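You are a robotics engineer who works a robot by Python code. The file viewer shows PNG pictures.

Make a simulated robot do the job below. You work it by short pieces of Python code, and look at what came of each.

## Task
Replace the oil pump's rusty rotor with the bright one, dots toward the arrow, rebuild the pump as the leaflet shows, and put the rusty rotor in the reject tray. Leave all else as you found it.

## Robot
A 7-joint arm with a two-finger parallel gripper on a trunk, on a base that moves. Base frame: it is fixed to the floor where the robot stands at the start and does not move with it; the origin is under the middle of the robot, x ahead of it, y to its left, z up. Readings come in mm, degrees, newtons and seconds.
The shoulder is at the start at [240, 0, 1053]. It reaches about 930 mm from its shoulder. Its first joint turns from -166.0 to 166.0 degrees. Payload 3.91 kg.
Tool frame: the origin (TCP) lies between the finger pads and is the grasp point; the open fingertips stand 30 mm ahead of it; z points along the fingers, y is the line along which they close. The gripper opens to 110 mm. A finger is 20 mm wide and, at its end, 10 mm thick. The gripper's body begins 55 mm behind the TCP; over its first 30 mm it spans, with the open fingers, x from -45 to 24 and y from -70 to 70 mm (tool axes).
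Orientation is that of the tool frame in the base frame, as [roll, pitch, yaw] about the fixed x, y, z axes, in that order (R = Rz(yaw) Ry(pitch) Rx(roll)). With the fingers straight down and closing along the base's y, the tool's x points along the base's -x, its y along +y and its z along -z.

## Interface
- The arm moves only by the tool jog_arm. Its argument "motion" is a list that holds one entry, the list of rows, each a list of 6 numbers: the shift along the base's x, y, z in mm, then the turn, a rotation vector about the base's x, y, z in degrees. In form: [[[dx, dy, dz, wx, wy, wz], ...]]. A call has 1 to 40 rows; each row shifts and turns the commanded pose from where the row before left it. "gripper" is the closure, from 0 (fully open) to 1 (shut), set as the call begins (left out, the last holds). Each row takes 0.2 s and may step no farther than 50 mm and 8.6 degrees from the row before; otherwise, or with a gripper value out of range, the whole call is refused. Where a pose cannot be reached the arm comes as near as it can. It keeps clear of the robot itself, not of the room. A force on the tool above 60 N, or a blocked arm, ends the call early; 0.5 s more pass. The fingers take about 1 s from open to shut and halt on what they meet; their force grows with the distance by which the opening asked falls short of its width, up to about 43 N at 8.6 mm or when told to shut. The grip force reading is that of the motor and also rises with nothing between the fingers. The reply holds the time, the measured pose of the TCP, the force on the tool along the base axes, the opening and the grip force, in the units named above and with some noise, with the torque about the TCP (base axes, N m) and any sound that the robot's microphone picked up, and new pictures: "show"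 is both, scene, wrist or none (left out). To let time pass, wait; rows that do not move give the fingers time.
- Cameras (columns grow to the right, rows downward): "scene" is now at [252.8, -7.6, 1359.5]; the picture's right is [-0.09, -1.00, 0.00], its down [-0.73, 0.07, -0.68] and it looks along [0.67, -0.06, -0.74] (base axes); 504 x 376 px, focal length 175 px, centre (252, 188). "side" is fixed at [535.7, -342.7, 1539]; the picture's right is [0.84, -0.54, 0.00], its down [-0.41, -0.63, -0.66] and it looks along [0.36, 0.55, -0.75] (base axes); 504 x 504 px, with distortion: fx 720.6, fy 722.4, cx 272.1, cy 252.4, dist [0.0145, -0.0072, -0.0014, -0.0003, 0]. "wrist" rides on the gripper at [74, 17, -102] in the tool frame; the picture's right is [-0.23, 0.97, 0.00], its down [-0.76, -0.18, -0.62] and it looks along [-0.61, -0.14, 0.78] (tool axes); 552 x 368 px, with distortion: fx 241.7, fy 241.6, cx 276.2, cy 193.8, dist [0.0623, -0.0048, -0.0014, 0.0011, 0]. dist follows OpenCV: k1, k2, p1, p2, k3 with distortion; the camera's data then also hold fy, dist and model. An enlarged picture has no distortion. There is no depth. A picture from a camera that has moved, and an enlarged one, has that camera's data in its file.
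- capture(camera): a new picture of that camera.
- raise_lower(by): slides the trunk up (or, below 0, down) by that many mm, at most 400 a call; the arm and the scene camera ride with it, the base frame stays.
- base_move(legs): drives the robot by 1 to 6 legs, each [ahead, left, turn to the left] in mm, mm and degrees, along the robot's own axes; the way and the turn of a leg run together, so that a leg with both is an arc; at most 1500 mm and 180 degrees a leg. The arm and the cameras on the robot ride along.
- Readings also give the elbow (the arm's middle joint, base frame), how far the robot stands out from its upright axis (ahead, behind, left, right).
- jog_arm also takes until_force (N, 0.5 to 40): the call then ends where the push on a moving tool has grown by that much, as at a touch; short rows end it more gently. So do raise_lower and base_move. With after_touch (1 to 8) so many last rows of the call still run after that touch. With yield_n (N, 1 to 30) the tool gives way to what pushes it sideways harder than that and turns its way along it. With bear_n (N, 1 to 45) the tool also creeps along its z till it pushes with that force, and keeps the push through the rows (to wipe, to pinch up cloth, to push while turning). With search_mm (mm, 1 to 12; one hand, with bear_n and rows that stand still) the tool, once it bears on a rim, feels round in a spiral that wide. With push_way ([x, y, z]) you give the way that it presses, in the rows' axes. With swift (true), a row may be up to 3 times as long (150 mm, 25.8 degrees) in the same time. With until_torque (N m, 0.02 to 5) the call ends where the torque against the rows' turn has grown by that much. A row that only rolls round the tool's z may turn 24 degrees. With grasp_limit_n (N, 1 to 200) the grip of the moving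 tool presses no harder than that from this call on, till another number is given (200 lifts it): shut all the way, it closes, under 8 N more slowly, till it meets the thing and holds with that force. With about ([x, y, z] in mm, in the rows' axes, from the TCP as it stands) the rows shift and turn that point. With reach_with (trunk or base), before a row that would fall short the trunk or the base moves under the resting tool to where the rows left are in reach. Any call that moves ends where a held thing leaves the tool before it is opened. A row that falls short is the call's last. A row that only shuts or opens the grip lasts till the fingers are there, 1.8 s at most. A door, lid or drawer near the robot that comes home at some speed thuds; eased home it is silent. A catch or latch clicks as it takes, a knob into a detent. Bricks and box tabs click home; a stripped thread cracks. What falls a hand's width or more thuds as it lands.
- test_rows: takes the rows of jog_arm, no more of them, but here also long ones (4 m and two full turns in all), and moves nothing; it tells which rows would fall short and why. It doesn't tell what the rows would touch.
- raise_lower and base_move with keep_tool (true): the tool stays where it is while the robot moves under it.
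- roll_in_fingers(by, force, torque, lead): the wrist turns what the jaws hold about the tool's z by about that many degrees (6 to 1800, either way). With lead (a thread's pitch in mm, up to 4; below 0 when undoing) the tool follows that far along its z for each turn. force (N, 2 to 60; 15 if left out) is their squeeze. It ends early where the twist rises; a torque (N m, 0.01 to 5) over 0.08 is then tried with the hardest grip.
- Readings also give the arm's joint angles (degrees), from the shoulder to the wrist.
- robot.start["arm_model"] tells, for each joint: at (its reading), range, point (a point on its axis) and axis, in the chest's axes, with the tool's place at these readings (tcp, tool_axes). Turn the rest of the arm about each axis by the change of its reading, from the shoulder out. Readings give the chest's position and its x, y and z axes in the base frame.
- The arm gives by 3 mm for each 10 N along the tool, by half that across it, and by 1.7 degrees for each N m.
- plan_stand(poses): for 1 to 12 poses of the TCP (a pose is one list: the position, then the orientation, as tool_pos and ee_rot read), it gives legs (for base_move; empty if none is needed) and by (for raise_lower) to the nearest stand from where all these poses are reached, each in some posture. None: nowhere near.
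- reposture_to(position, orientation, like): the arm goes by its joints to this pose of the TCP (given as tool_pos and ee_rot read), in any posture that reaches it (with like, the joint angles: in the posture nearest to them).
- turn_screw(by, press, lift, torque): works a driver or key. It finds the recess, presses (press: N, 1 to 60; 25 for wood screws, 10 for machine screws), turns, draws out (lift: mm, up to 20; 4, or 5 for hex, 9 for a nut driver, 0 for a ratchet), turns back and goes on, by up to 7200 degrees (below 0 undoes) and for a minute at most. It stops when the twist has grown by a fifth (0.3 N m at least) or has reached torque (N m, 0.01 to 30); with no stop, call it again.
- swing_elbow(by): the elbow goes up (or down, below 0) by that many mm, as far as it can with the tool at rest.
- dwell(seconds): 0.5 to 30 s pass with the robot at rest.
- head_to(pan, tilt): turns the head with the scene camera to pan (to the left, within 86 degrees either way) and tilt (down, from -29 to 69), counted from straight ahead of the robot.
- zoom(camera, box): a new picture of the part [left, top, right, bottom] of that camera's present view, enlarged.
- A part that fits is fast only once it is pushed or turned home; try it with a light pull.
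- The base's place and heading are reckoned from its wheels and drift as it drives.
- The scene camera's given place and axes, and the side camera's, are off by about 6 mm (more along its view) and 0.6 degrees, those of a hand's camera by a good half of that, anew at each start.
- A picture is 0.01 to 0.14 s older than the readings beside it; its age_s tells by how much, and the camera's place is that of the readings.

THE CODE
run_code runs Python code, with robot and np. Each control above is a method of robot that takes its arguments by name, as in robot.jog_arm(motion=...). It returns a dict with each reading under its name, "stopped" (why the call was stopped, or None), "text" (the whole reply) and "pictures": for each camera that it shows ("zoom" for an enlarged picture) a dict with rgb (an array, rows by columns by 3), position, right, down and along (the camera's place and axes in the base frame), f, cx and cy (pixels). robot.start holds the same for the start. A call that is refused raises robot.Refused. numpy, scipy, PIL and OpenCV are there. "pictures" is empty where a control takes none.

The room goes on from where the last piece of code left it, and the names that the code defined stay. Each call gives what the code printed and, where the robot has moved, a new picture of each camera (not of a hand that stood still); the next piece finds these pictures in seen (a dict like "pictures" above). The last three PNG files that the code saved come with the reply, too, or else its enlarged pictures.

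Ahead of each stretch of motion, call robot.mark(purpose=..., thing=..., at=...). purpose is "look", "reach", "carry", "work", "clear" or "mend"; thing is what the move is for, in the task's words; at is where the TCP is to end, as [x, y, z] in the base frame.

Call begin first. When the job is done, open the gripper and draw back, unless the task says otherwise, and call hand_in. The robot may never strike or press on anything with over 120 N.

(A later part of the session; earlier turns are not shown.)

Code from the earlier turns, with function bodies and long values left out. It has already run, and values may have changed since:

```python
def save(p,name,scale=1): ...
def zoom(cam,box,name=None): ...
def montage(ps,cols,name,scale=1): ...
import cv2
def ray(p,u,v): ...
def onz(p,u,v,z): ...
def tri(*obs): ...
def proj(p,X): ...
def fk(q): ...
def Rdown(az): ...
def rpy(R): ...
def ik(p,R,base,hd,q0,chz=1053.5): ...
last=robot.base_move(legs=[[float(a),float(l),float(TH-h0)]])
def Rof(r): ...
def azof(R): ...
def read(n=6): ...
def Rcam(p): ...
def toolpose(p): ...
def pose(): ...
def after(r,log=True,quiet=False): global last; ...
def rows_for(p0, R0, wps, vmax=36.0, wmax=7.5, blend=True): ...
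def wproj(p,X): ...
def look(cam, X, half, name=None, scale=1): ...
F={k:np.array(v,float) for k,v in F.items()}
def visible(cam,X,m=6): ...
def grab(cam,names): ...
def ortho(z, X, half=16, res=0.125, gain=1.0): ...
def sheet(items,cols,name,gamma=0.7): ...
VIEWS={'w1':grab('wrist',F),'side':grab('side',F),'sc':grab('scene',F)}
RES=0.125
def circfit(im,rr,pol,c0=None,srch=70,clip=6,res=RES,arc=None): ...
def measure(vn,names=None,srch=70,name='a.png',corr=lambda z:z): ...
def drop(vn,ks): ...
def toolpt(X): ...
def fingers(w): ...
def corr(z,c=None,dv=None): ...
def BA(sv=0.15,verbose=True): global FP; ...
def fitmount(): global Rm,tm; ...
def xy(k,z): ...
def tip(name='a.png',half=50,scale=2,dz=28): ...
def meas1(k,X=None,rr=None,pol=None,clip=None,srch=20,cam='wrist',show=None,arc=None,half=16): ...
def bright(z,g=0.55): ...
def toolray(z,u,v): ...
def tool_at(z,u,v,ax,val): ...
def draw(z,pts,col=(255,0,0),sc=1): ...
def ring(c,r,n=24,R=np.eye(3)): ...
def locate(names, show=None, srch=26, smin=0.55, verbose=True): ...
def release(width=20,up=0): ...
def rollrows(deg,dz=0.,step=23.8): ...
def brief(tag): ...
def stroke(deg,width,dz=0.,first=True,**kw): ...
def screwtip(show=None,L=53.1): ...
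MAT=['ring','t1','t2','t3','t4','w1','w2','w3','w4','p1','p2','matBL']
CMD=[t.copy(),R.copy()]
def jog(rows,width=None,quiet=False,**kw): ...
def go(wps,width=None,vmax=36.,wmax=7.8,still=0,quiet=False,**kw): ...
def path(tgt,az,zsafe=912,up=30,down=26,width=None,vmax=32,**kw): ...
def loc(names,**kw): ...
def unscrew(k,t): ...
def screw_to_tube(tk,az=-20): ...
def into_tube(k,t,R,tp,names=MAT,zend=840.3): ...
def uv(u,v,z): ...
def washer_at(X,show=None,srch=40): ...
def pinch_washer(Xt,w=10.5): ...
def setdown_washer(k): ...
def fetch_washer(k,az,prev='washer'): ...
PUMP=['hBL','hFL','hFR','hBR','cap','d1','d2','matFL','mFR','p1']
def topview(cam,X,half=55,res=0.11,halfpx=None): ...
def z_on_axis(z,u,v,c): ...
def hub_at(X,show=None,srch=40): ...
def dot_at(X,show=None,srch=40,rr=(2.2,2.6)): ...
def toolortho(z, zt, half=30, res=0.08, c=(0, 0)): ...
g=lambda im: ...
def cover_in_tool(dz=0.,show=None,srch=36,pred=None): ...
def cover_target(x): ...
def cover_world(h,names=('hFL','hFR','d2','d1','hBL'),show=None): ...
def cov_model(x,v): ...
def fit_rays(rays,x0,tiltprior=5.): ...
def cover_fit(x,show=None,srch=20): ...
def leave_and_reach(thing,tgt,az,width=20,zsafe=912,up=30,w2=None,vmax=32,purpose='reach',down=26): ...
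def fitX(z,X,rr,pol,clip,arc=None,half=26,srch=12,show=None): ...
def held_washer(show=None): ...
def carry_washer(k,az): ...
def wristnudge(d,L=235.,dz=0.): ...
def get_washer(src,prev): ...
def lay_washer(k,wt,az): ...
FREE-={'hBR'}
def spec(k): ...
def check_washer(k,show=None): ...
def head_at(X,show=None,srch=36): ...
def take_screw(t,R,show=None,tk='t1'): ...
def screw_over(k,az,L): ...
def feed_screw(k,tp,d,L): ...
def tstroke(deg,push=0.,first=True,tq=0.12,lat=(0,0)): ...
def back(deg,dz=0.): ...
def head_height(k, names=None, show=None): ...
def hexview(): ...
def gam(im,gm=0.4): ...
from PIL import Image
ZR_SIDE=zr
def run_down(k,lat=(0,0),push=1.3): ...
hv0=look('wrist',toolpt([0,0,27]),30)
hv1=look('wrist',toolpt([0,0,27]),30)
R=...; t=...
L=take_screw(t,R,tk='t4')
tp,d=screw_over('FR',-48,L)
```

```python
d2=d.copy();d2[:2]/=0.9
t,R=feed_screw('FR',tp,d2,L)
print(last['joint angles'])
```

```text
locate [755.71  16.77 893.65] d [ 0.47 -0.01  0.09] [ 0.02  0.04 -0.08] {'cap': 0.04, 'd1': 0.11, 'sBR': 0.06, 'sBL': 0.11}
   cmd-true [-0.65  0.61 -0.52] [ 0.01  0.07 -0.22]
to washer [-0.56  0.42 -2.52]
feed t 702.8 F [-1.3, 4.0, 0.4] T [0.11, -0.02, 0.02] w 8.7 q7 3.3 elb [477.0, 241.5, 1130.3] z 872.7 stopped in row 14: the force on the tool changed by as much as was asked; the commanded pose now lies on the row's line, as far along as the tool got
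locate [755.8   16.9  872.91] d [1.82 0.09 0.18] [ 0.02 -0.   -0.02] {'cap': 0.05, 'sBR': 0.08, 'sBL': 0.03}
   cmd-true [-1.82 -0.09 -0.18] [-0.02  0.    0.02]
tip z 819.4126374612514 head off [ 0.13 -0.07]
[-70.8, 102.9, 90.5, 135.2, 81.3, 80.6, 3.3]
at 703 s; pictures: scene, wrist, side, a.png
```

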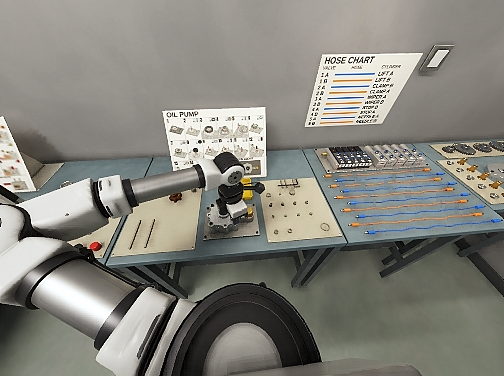

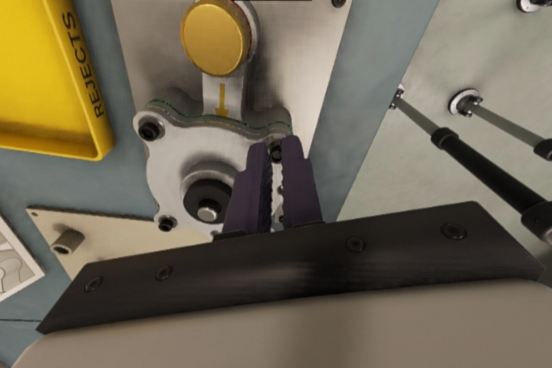

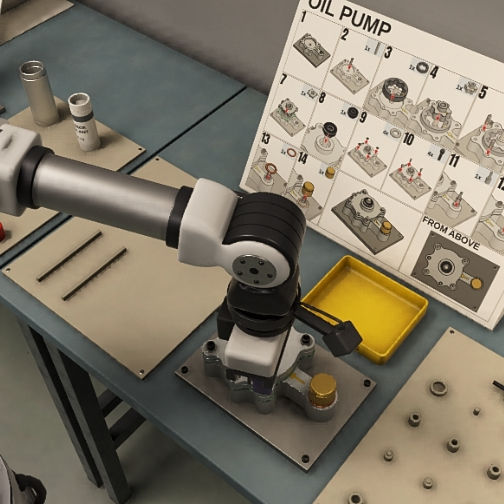

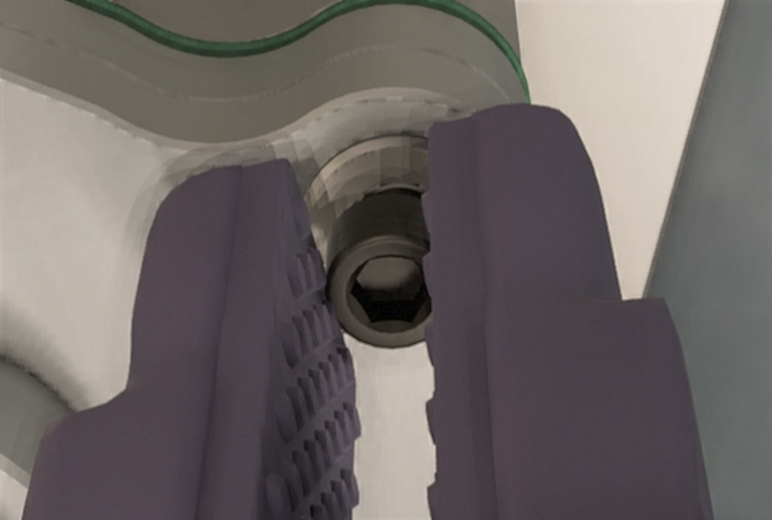

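```python
print(last['text'][-700:])
r=robot.test_rows(motion=[[[0,0,0,0,0,-20]]*7+[[0,0,0,0,0,20]]*14+[[0,0,0,0,0,4]]])
print(r['text'])
```

```text
-179.9, 0.1, -47.7]
contact_force: [-1.3, 4.0, 0.4]
torque: [0.11, -0.02, 0.02]
gripper_width: 8.7
grip_force: 43.1
joint angles: [-70.8, 102.9, 90.5, 135.2, 81.3, 80.6, 3.3]
elbow: [477.0, 241.5, 1130.3]
joints allow a turn about the tool's z of: [170.0, -180.0]
trunk travel left (down, up): [-567.0, 115.0]
robot x, y, heading: [215.5, -187.6, 19.3]
stands out: [639.0, 340.0, 391.0, 340.0]
chest position: [347.7, -143.1, 1052.2]
chest axes: [[0.9439, 0.3301, 0.0], [-0.3301, 0.9439, -0.0002], [-0.0001, 0.0002, 1.0]]
head pan, tilt: [-5.3, 47.5]
stopped in row 14: the force on the tool changed by as much as was asked; the commanded pose now lies on the row's line, as far along as the tool got
every row is in reach
at 703 s; pictures: scene, wrist, side
```

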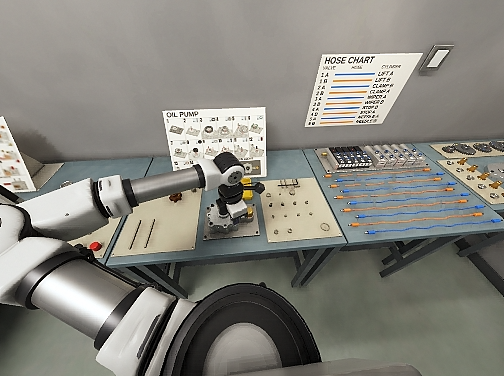

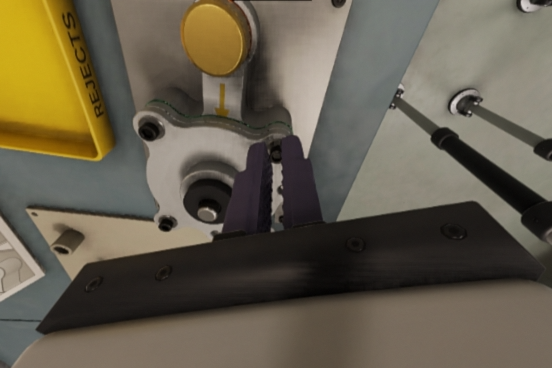

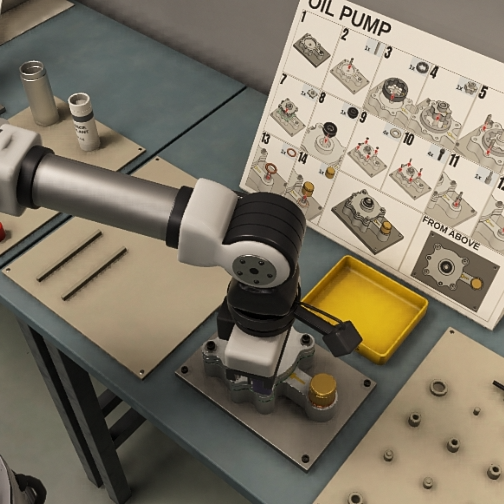

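```python
tot,st=run_down('FR',lat=(-0.2,0.5),push=1.1)
save(bright(tip(None,46,dz=28),0.7),'a.png',1.4)
```

```text
in 137 t 704.7 F [-1.1, 2.9, 0.6] T [0.0, 0.0, 0.0] w 8.7 q7 140.0 elb [477.1, 247.6, 1095.0] z 872.7 
back t 708.4 F [0.6, -0.7, -0.1] T [0.01, -0.01, -0.02] w 17.5 q7 -140.5 elb [475.5, 235.7, 1151.1] z 872.2 
head above seat 3.59 side [ 0.1  -0.01] tcp [756.31  15.65 871.72] s 0.99
in 282 t 712.3 F [1.7, -0.2, -0.4] T [0.03, -0.12, 0.03] w 8.6 q7 140.6 elb [478.3, 243.3, 1069.8] z 870.6 
back t 716.2 F [-1.7, -0.1, -0.1] T [-0.01, 0.02, 0.0] w 17.8 q7 -140.6 elb [473.6, 237.7, 1147.0] z 869.7 
head above seat 2.93 side [ 0.12 -0.01] tcp [755.19  16.34 870.05] s 0.99
in 282 t 720.4 F [-0.3, -1.0, -0.7] T [-0.04, -0.06, 0.0] w 8.2 q7 140.3 elb [477.4, 246.1, 1070.2] z 869.0 
back t 724.1 F [0.1, -0.3, 0.1] T [0.03, 0.0, -0.01] w 18.5 q7 -140.2 elb [474.9, 235.1, 1149.1] z 870.8 
head above seat 2.19 side [ 0.18 -0.02] tcp [755.32  16.8  870.87] s 0.98
in 282 t 727.8 F [0.3, -0.4, 0.8] T [0.01, -0.01, 0.01] w 8.6 q7 140.4 elb [480.7, 250.6, 1068.2] z 869.4 
back t 732.0 F [0.0, 0.5, 0.2] T [-0.02, 0.02, 0.01] w 18.5 q7 -139.2 elb [473.8, 230.6, 1158.0] z 870.1 
head above seat 1.52 side [ 0.07 -0.01] tcp [755.47  16.7  869.91] s 0.97
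in 282 t 735.7 F [-0.8, 2.8, -0.5] T [-0.02, -0.02, 0.01] w 8.8 q7 140.3 elb [480.6, 249.4, 1056.8] z 870.2 
back t 739.4 F [-1.1, -0.4, 0.2] T [0.0, 0.01, 0.02] w 17.7 q7 -139.4 elb [476.1, 230.3, 1159.8] z 868.9 
head above seat 0.64 side [ 0.2  -0.03] tcp [756.05  16.03 869.67] s 0.92
in 282 t 743.3 F [-0.4, 1.1, 0.0] T [-0.03, 0.05, 0.02] w 7.4 q7 52.9 elb [478.4, 246.9, 1084.0] z 871.3 stopped in row 11: the torque grew by the amount asked; the commanded pose is now the measured one
total 1451.9999999999998 True
at 743 s; pictures: scene, wrist, side, a.png
```

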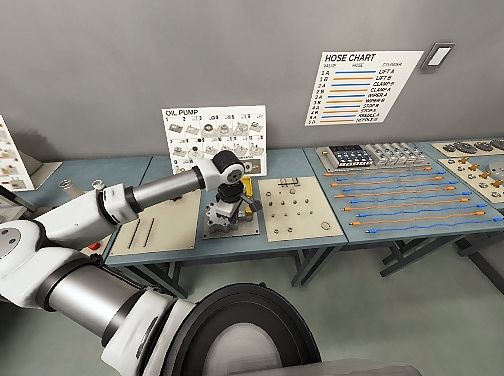

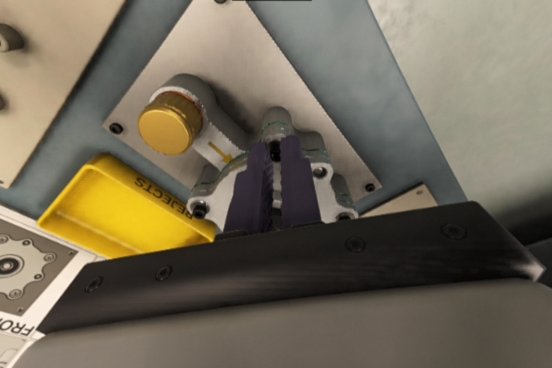

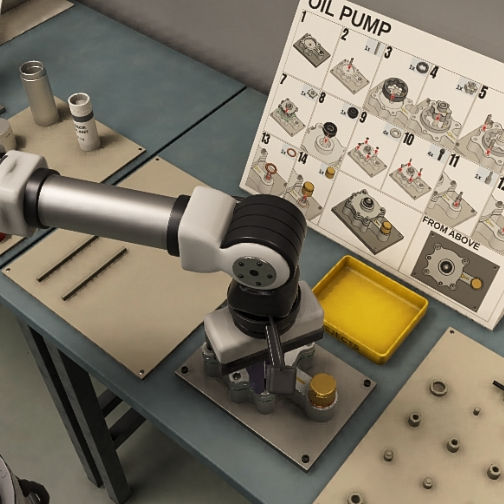

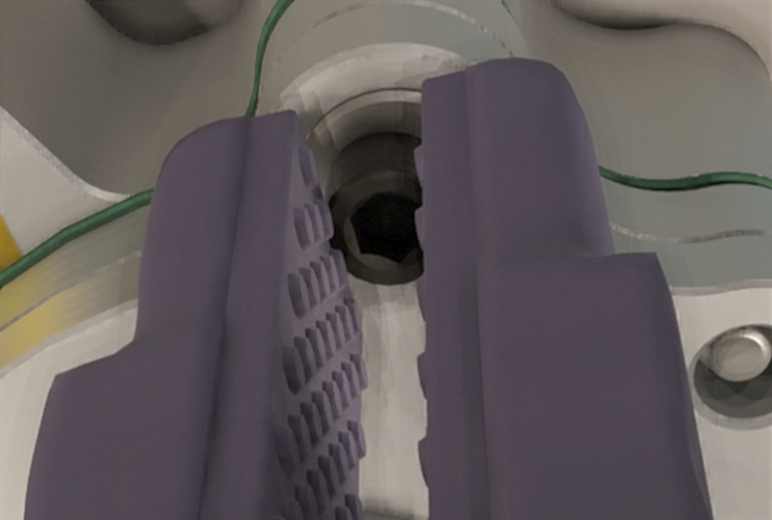

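```python
hv0=look('wrist',toolpt([0,0,27]),30)
jog([[0,0,0,0,0,-6]]*10,until_torque=0.3,quiet=True);brief('snug')
hv1=look('wrist',toolpt([0,0,27]),30)
Image.fromarray(np.hstack([bright(hv0,0.5)['rgb'],bright(hv1,0.5)['rgb']]).astype(np.uint8)).save('c.png')
print(RES)
zz=corr(ZR_SIDE);X=np.array([833.8,291.4,815.2]);im=ortho(zz,X,32,0.08);Image.fromarray(np.uint8(255*(im/255.)**0.6)).save('a.png')
zt=look('side',[900,30,795],95);Image.fromarray(zt['rgb']).resize((1008,1008),Image.LANCZOS).save('b.png')
```

```text
snug t 745.7 F [0.7, 0.5, 1.9] T [0.02, 0.0, 0.09] w 7.4 q7 112.6 elb [477.4, 246.6, 1069.9] z 870.9 
0.125
at 746 s; pictures: scene, wrist, side, c.png, a.png, b.png
```

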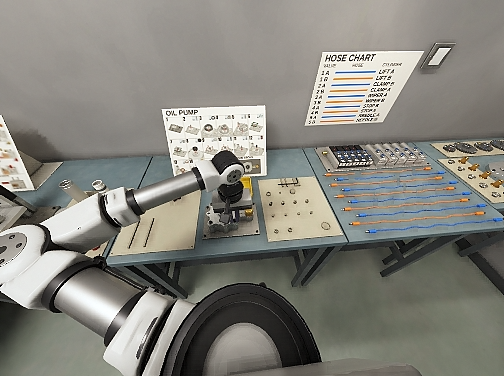

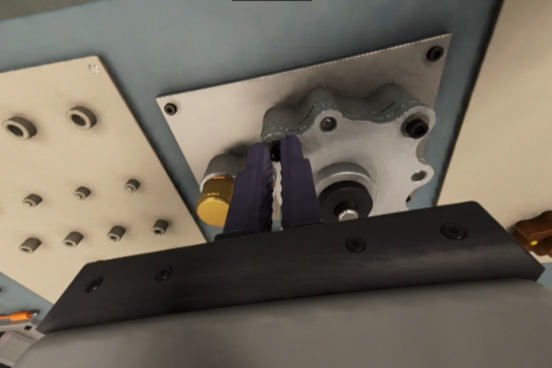

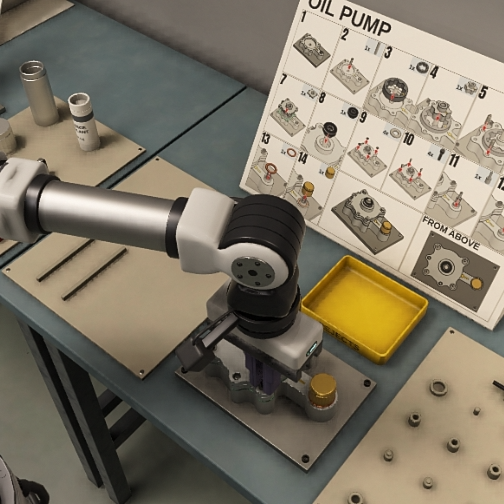

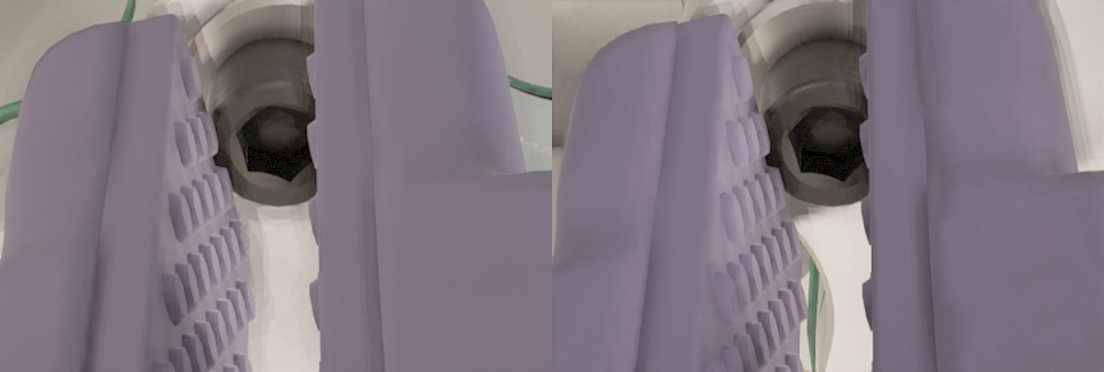

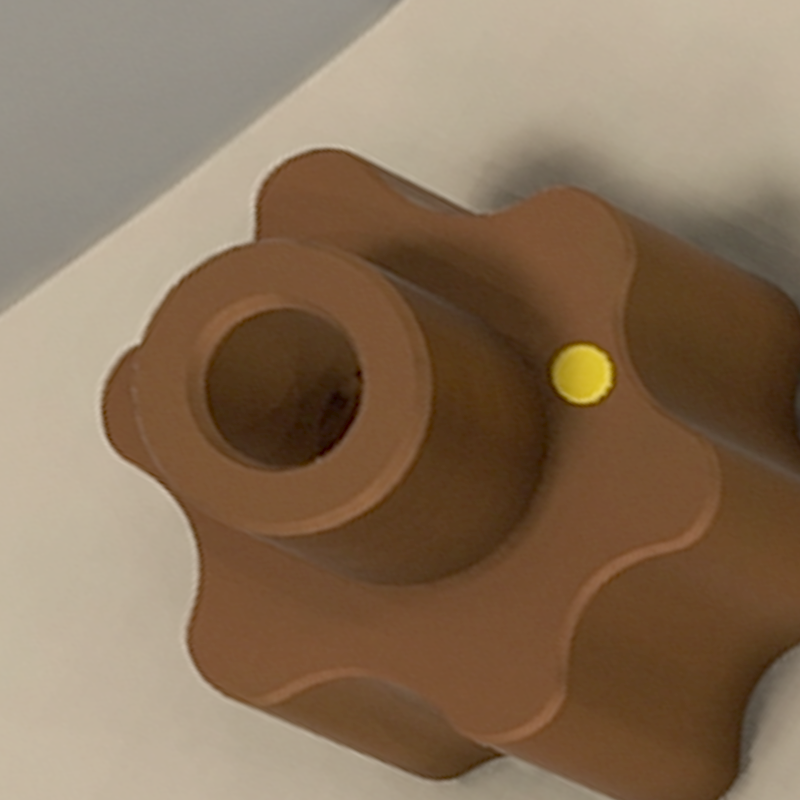

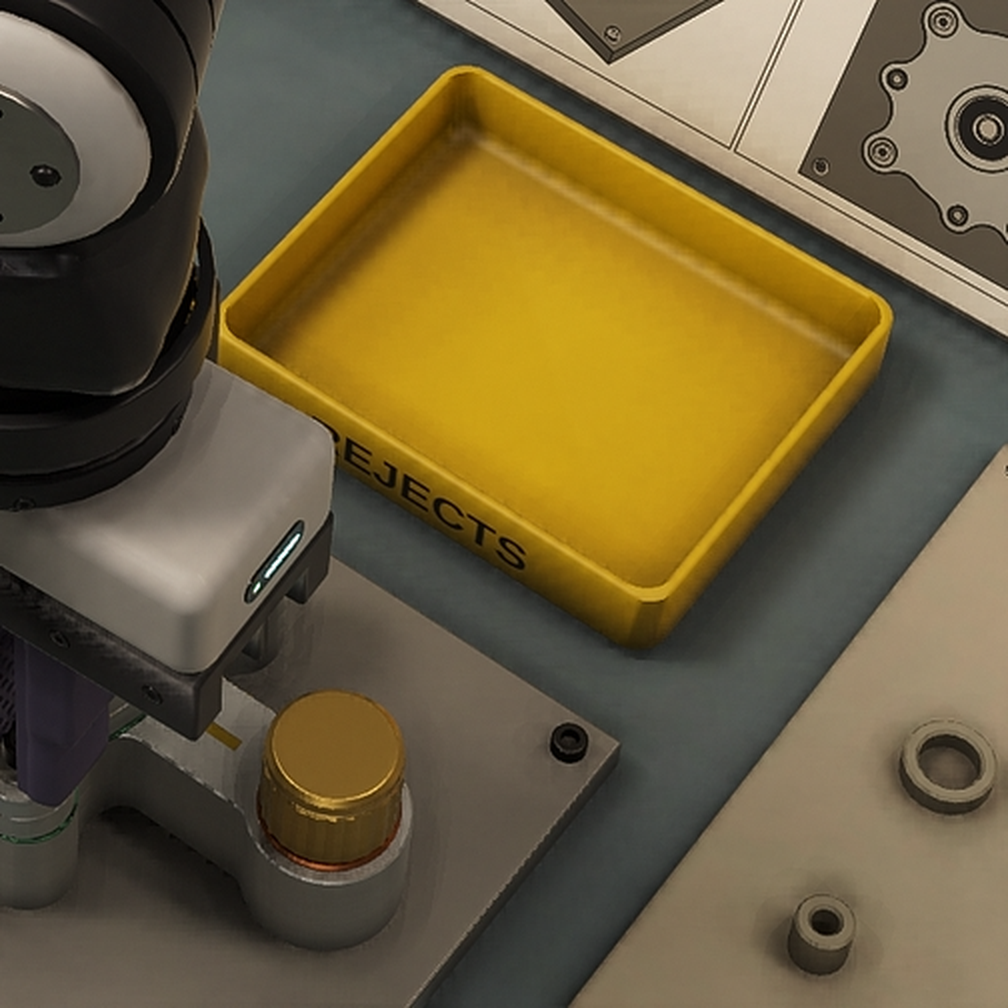

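```python
zc=corr(zt);s=zt['rgb'].shape[1]/1008
U=np.array([0.947,0.322]);V=np.array([-0.322,0.947])
B=onz(zc,645*s,648*s,783.2);print('front corner foot',B)
for zr_ in (800,803,806,809):
    P=[onz(zc,u*s,v*s,zr_) for u,v in [(462,66),(892,315),(650,603),(219,318)]]
    print(zr_,[np.round([p[:2]@U,p[:2]@V],1) for p in P],np.mean(P,0))
print('foot uv',B[:2]@U,B[:2]@V)
for u,v in [(420,5),(700,163),(1000,338)]:
    p=onz(zc,u*s,v*s,783.2);print('leaflet foot',p,p[:2]@U,p[:2]@V)
zs=robot.zoom(camera='scene',box=[150,90,290,195])['pictures']['zoom'];zs['cam']='scene';Image.fromarray(zs['rgb']).resize((1008,752),Image.LANCZOS).save('a.png')
zl=robot.zoom(camera='side',box=[220,0,504,284])['pictures']['zoom'];zl['cam']='side';Image.fromarray(zl['rgb']).resize((1008,1008),Image.LANCZOS).save('b.png')
```

```text
front corner foot [907.08  -7.87 783.2 ]
800 [array([ 961.9, -172. ]), array([ 962.4, -298.1]), array([ 857.1, -298.2]), array([ 859.3, -173.1])] [937.25  70.18 800.  ]
803 [array([ 959.6, -173.3]), array([ 960.2, -298.9]), array([ 855.2, -299. ]), array([ 857.5, -174.4])] [935.64  68.52 803.  ]
806 [array([ 957.3, -174.6]), array([ 957.9, -299.7]), array([ 853.4, -299.8]), array([ 855.6, -175.7])] [934.03  66.85 806.  ]
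809 [array([ 955. , -175.9]), array([ 955.6, -300.5]), array([ 851.5, -300.6]), array([ 853.8, -177. ])] [932.42  65.18 809.  ]
foot uv 856.4738132462036 -299.5300165534623
leaflet foot [978.58 180.99 783.2 ] 984.9943152726529 -143.70763055975038
leaflet foot [1007.61   99.25  783.2 ] 986.1626450272813 -230.4573126822608
leaflet foot [1035.37   16.48  783.2 ] 985.7963998899602 -317.7837737658366
at 746 s; pictures: a.png, b.png
```

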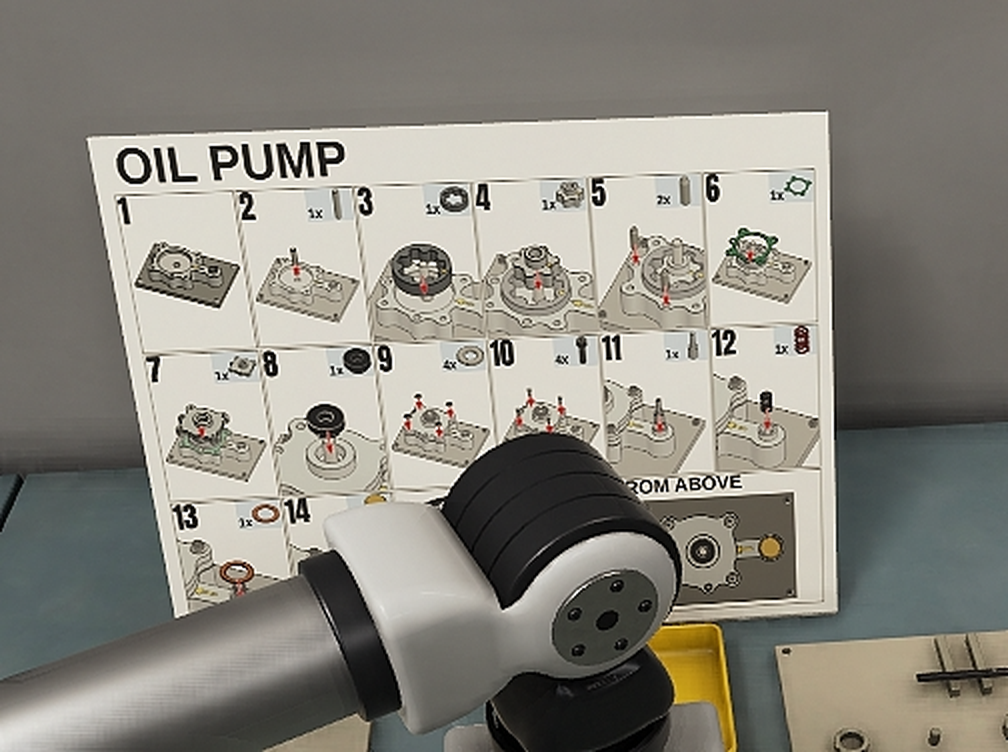

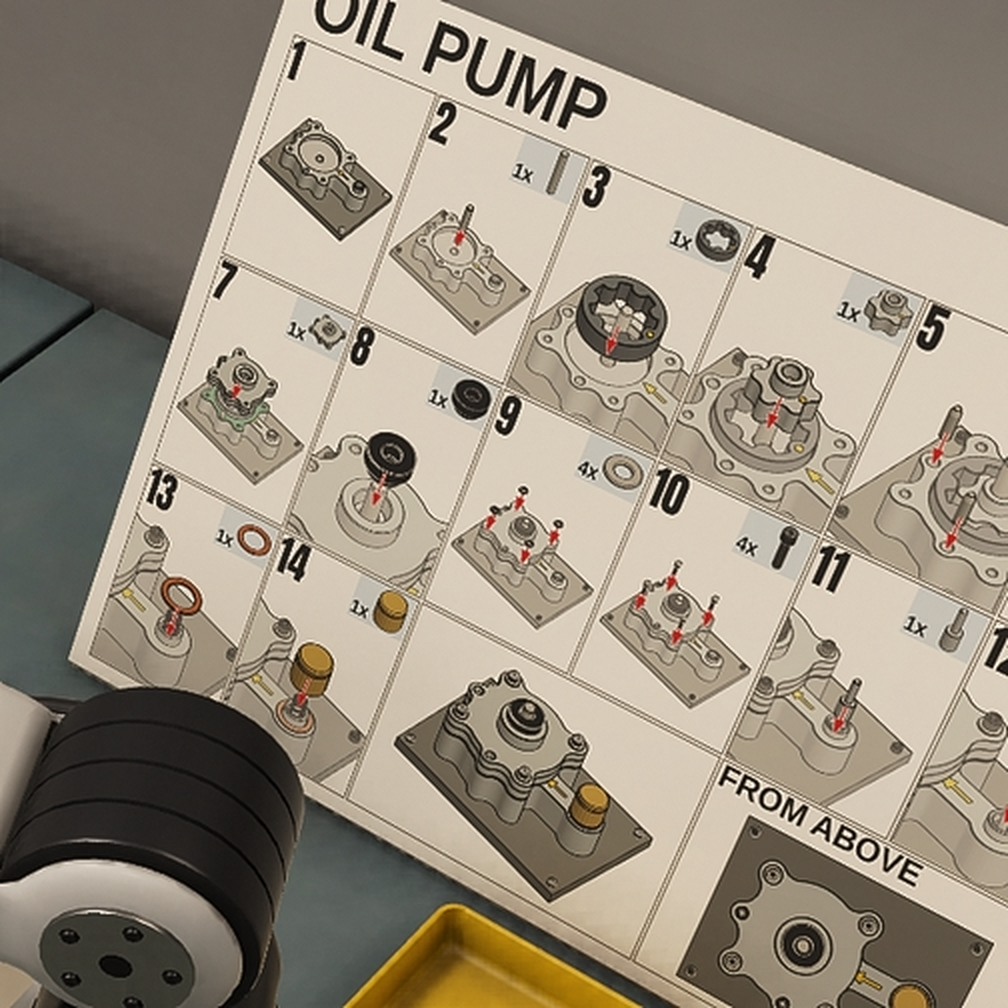

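```python
s1=zs['rgb'].shape[1]/1008;s2=zl['rgb'].shape[1]/1008
X,e=tri((corr(zs),114*s1,194*s1),(corr(zl),294*s2,36*s2));print('panel corner',X,e,X[:2]@U,'lean',np.degrees(np.arctan2(X[:2]@U-985,X[2]-783)))
FREE.discard('wFR');FREE.add('t4');FREE.add('sFR');PUMP.append('sFR')
RR=np.array([835.0,300.9,815.2])
leave_and_reach(('cover screw','rusty rotor'),[RR[0],RR[1],837.0],-25,width=22,w2=40,zsafe=915,up=34,down=32)
sh=[];Xp,Xt,s=hub_at(RR,sh);print(Xp,Xt,s);sheet(sh,7,'c.png')
save(bright(tip(None,70,dz=28),0.7),'a.png',1.4)
z=look('side',[780,64,840],75);Image.fromarray(z['rgb']).resize((1008,1008),Image.LANCZOS).save('b.png')
print(last['joint angles'])
```

```text
panel corner [1045.37  386.94 1018.69] [0.48, 0.48] 1114.5607378818922 lean 28.798285886100203
t 751.2 pos [834.1  300.2  835.08] az -24.9 z [ 0.  0. -1.] F [-0.4, -0.6, 0.5] T [-0.02, -0.03, 0.01] w 39.9 g 0.1 q7 27.7 stop: None
   > joints allow a turn about the tool's z of: [140.0, -200.0]
[835.53 302.31 815.2 ] [ 0.4  -2.45 19.89] 0.7673039596374521
[-70.5, 96.0, 96.9, 87.7, 83.7, 83.4, 27.7]
at 751 s; pictures: scene, wrist, side, c.png, a.png, b.png
```

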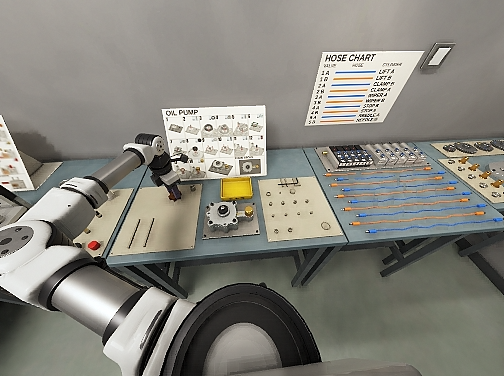

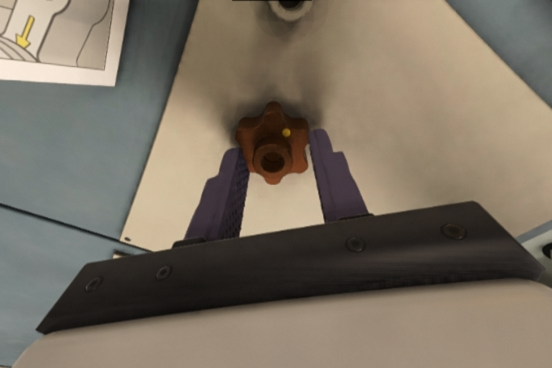

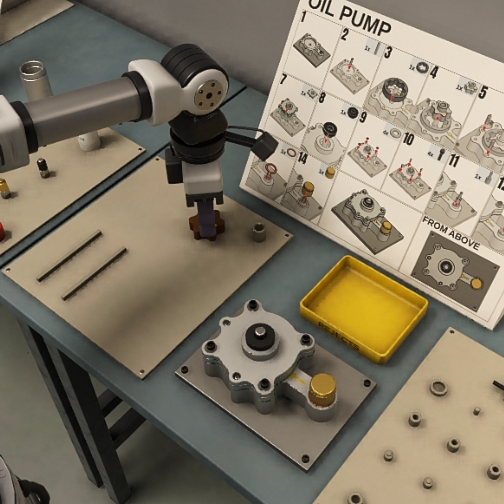

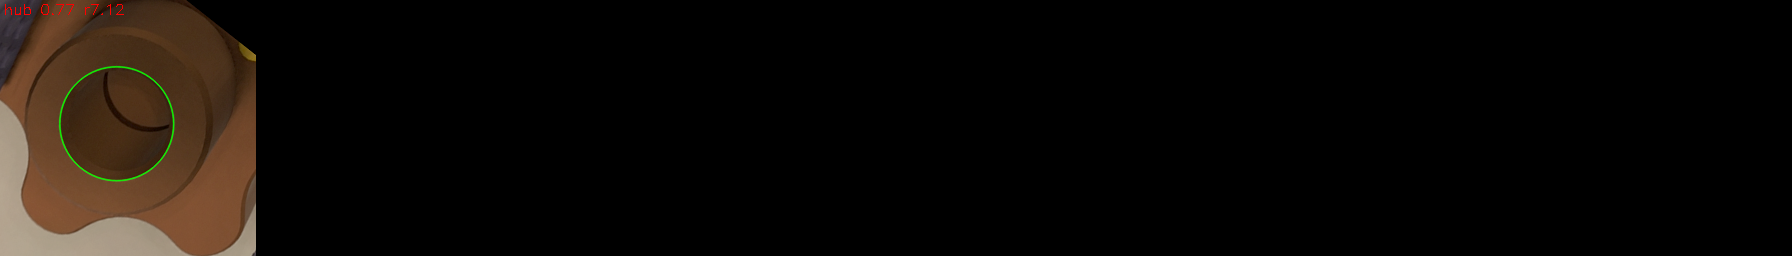

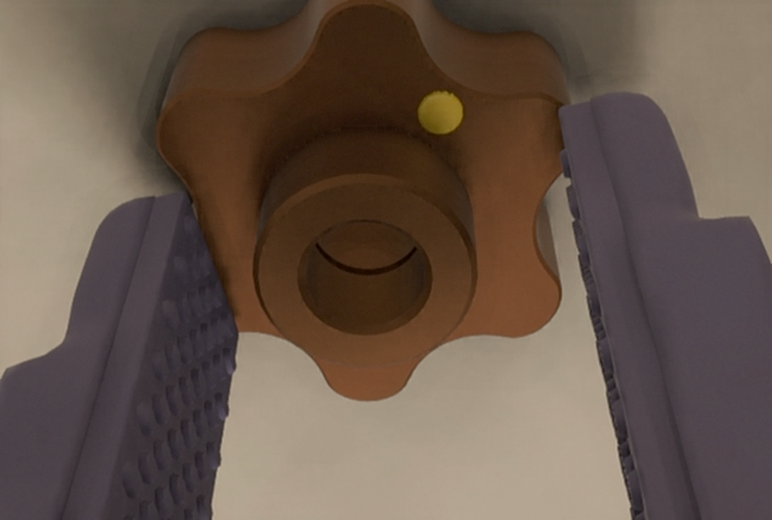

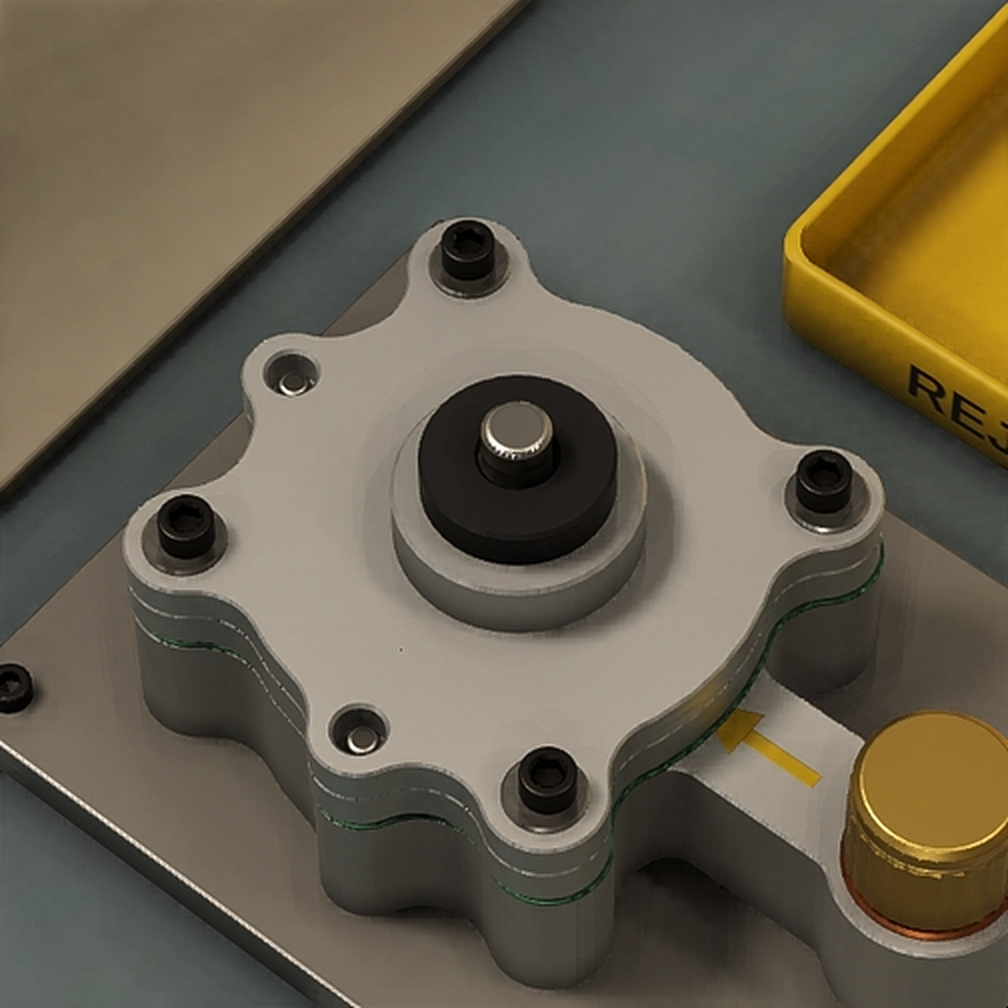

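```python
t,R=pose();d=R@np.array([Xt[0],Xt[1],0])*0.85
jog([[d[0],d[1],0.3],[0,0,0],[0,0,0],[0,0,0]],width=0,quiet=True);brief('grip')
assert 20<last['gripper_width']<26 and last['grip_force']>20
TR=np.r_[903*U-236*V,0]
robot.mark(purpose='carry',thing='rusty rotor',at=[float(TR[0]),float(TR[1]),836.])
r=robot.test_rows(motion=[[list(map(float,np.r_[np.r_[TR[:2],845]-CMD[0],0,0,-10]))]]);print(r['text'])
path([TR[0],TR[1],846],-35,zsafe=890,up=30,down=30,vmax=30)
brief('over tray')
save(bright(tip(None,110,dz=40),0.8),'a.png',1.4)
z=look('side',[TR[0],TR[1],800],80);Image.fromarray(z['rgb']).resize((800,800),Image.LANCZOS).save('b.png')
```

```text
grip t 752.1 F [0.4, -1.0, -0.4] T [-0.01, 0.03, 0.02] w 22.9 q7 27.8 elb [484.4, 246.5, 1078.9] z 836.4 
every row is in reach
t 755.2 pos [932.49  63.91 844.51] az -35.0 z [ 0. -0. -1.] F [0.3, -0.4, -2.1] T [0.05, 0.01, -0.02] w 22.9 g 42.8 q7 5.6 stop: None
   > joints allow a turn about the tool's z of: [160.0, -180.0]
over tray t 755.2 F [0.3, -0.4, -2.1] T [0.05, 0.01, -0.02] w 22.9 q7 5.6 elb [603.0, 208.2, 1096.3] z 844.5
at 755 s; pictures: scene, wrist, side, a.png, b.png
```

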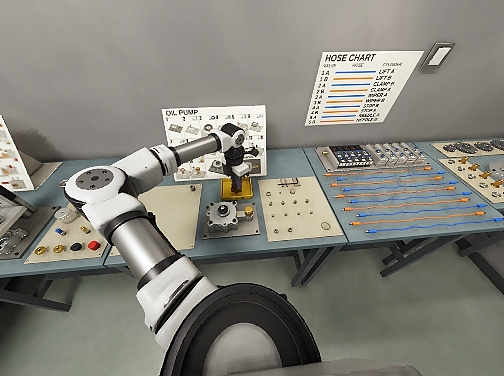

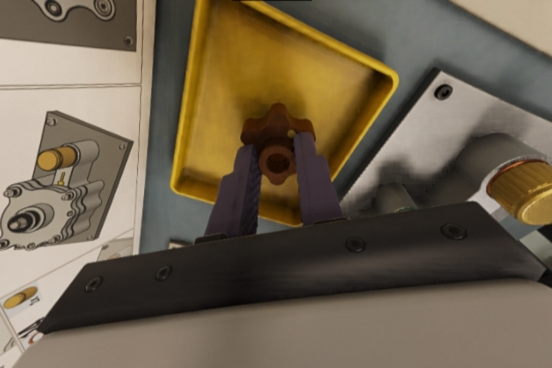

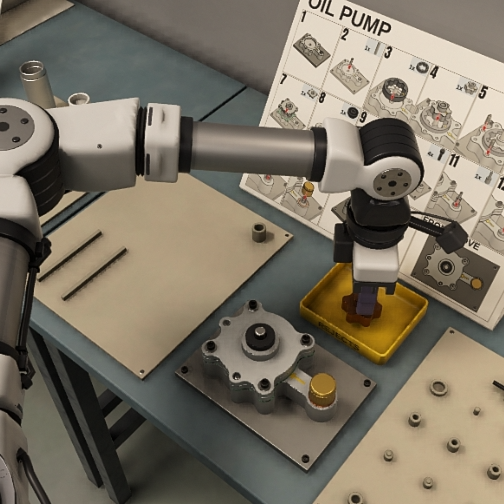

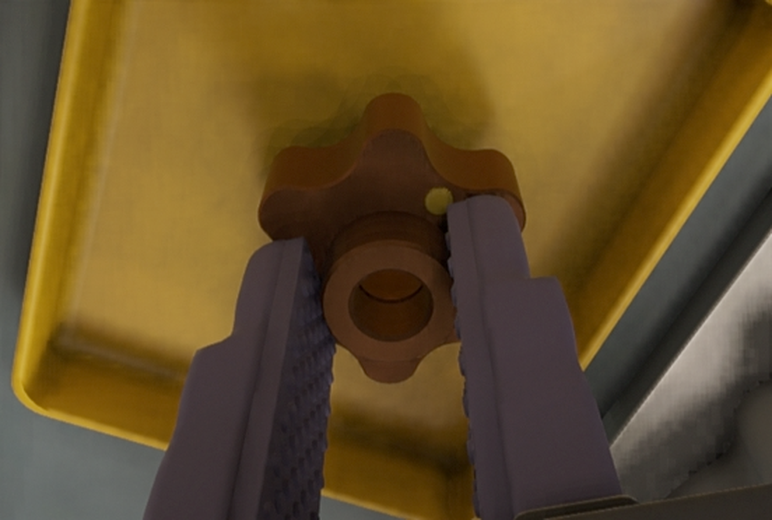

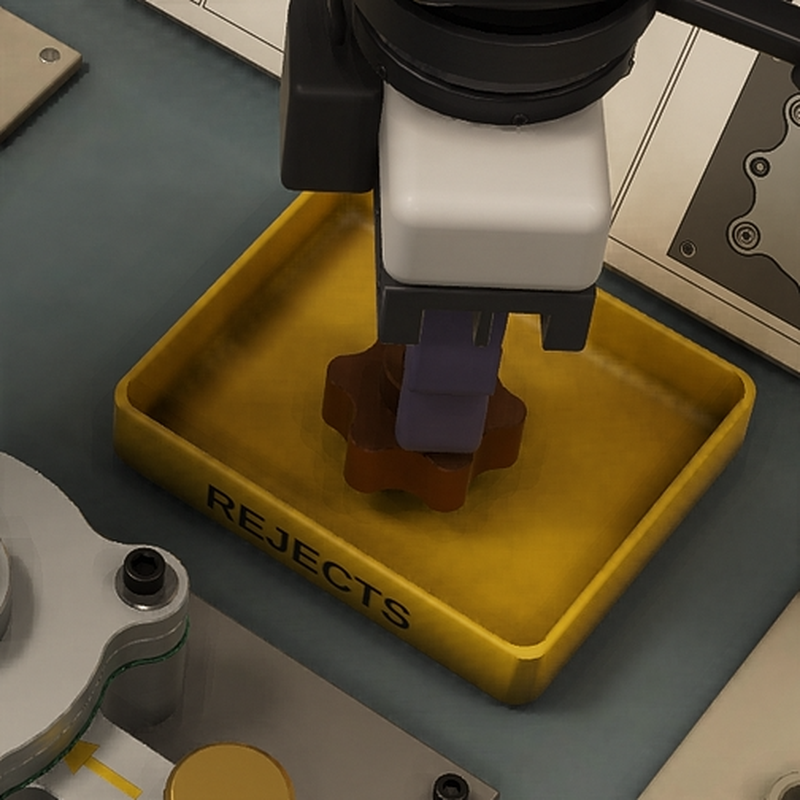

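```python
jog([[0,0,-4],[0,0,-3]]+[[0,0,-1.5]]*7,until_force=4,quiet=True);brief('down')
cands=[]
def walk(name,v,depth=0):
    if isinstance(v,dict):
        if 'rgb' in v and 'position' in v:
            if abs(v['position'][2]-1539)<3: cands.append((name,v['rgb'].shape,round(float(v['f'])),round(float(v['cx'])),round(float(v['cy']))))
        elif depth<3:
            for k,x in v.items(): walk(name+'[%r]'%(k,),x,depth+1)
    elif isinstance(v,(list,tuple)) and depth<3 and len(v)<60:
        for i,x in enumerate(v): walk(name+'[%d]'%i,x,depth+1)
for k,v in list(globals().items()):
    if k not in('cands',): walk(k,v)
for c in cands: print(c)
```

```text
down t 757.2 F [-0.3, -0.1, -0.2] T [0.01, -0.04, 0.0] w 22.9 q7 5.6 elb [601.2, 209.3, 1089.8] z 834.6 stopped in row 8: the force on the tool changed by as much as was asked; the commanded pose now lies on the row's line, as far along as the tool got
("seen['side']", (504, 504, 3), 721, 272, 252)
('zc', (504, 504, 3), 1913, 32, 25)
('a', (504, 504, 3), 10095, 1147, -1043)
('zs2', (504, 504, 3), 1056, 164, 103)
('zs3', (504, 504, 3), 1174, 442, 223)
('sA', (504, 504, 3), 4325, 457, -237)
('sB', (504, 504, 3), 4325, 192, -416)
("VIEWS['side']['sBL']", (504, 504, 3), 4325, 368, -45)
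("VIEWS['side']['sFL']", (504, 504, 3), 4325, 620, -293)
("VIEWS['side']['sFR']", (504, 504, 3), 4325, 296, -519)
("VIEWS['side']['sBR']", (504, 504, 3), 4325, 50, -249)
("VIEWS['side']['shaft']", (504, 504, 3), 4320, 321, -212)
("VIEWS['side']['d1']", (504, 504, 3), 4325, 524, -164)
("VIEWS['side']['d2']", (504, 504, 3), 4325, 462, -483)
("VIEWS['side']['matBL']", (504, 504, 3), 4334, -825, -215)
("VIEWS['side']['ring']", (504, 504, 3), 4329, -748, -538)
("VIEWS['side']['t1']", (504, 504, 3), 4325, -605, -724)
("VIEWS['side']['t2']", (504, 504, 3), 4329, -839, -875)
("VIEWS['side']['t3']", (504, 504, 3), 4334, -889, -1005)
("VIEWS['side']['w1']", (504, 504, 3), 4325, -447, -942)
("VIEWS['side']['w2']", (504, 504, 3), 4329, -686, -1004)
("VIEWS['side']['p1']", (504, 504, 3), 4325, -247, -1003)
("VIEWS['side']['plFL']", (504, 504, 3), 4325, 778, -441)
("VIEWS['side']['plFR']", (504, 504, 3), 4325, 50, -970)
("VIEWS['side']['cap']", (504, 504, 3), 4325, -54, -530)
("VIEWS['side']['mFR']", (504, 504, 3), 4329, 1032, -461)
("VIEWS['side']['rotor']", (504, 504, 3), 4329, 1021, 437)
("VIEWS['side']['tube']", (504, 504, 3), 4325, 330, 401)
('z', (504, 504, 3), 2271, -16, 88)
('zs_', (504, 504, 3), 4320, 310, -444)
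('c', (504, 504, 3), 3028, 543, 281)
('zz', (504, 504, 3), 4543, 678, 424)
('zr', (504, 504, 3), 4540, 678, 424)
('REFSEAL', (504, 504, 3), 6480, 384, -513)
('ZP0', (504, 504, 3), 4101, 334, -292)
('ZP1', (504, 504, 3), 4101, 334, -292)
('ZP2', (504, 504, 3), 2930, 310, -137)
('ZP3', (504, 504, 3), 4101, 334, -292)
('obs[0][0]', (504, 504, 3), 4332, -599, -671)
('ZR_SIDE', (504, 504, 3), 4540, 678, 424)
('ZT_SIDE', (504, 504, 3), 2019, 20, 13)
('zt', (504, 504, 3), 1912, 32, 25)
('zl', (504, 504, 3), 1280, 92, 447)
at 757 s; pictures: scene, wrist, side
```

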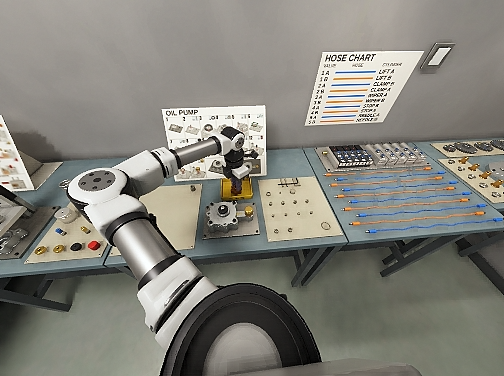

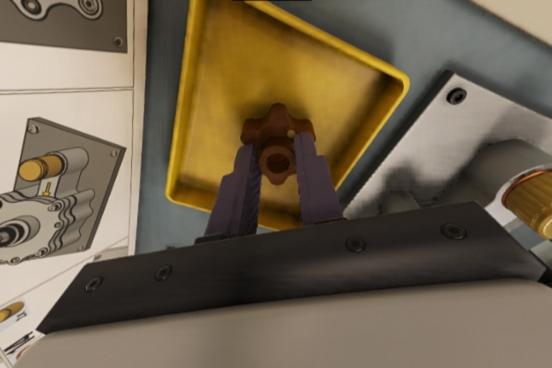

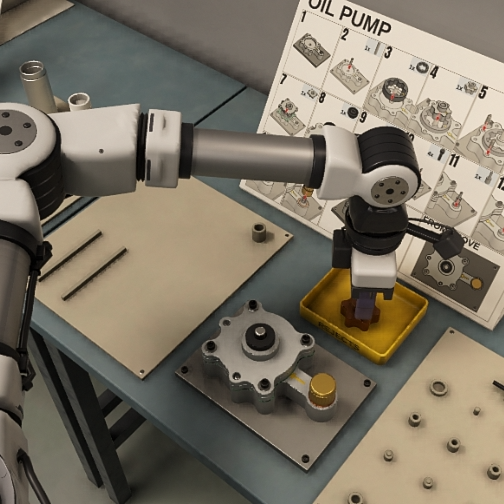

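```python
rows=[[],[],[]]
for k in ('sFL','sFR','sBL','sBR','shaft'):
    z0=dict(VIEWS['side'][k]);z0['cam']='side'
    ims=[]
    for i in range(4):
        z1=look('side',F[k],42);ims.append(ortho(corr(z1),F[k],14,0.07).astype(float))
    a0=ortho(corr(z0),F[k],14,0.07).astype(float);a1=np.mean(ims,0)
    g0=cv2.GaussianBlur(a0.mean(2).astype(np.float32),(0,0),1.5);g1=cv2.GaussianBlur(a1.mean(2).astype(np.float32),(0,0),1.5)
    n=g0.shape[0];yy,xx=np.mgrid[:n,:n];c=(n-1)/2
    # the far rim of the head's top, against the cover: a rise of the head shifts it away from the camera
    dv=F[k][:2]-corr(z1)['position'][:2];tanv=np.linalg.norm(dv)/(corr(z1)['position'][2]-F[k][2]);dv/=np.linalg.norm(dv)
    out=[]
    for g in (g0,g1):
        rs=[]
        for a_ in np.radians(np.arange(-35,36,5)):
            e=np.array([dv[0]*np.cos(a_)-dv[1]*np.sin(a_),dv[0]*np.sin(a_)+dv[1]*np.cos(a_)])
            rr=np.arange(3.6,6.6,0.02);pr=cv2.remap(g,(c-rr*e[1]/0.07).astype(np.float32)[None],(c-rr*e[0]/0.07).astype(np.float32)[None],cv2.INTER_LINEAR)[0]
            gr=np.abs(np.gradient(cv2.GaussianBlur(pr[None],(0,0),3)[0]));rs.append(rr[np.argmax(gr)]/np.cos(a_)**0)
        out.append(np.median(rs))
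    print(k,'far rim then %.2f now %.2f -> height change %.2f mm'%(out[0],out[1],(out[1]-out[0])/tanv))
    G=lambda a:255*(a/255.)**0.6
    rows[0].append(G(a0));rows[1].append(G(a1));rows[2].append(np.dstack([G(g0),G(g1),G(g1)]))
Image.fromarray(np.vstack([np.hstack(r) for r in rows]).clip(0,255).astype(np.uint8)).save('a.png')
```

```text
sFL far rim then 4.96 now 4.90 -> height change -0.09 mm
sFR far rim then 4.94 now 4.88 -> height change -0.10 mm
sBL far rim then 5.06 now 4.98 -> height change -0.11 mm
sBR far rim then 5.02 now 5.04 -> height change 0.03 mm
shaft far rim then 4.80 now 4.92 -> height change 0.17 mm
at 757 s; pictures: a.png
```

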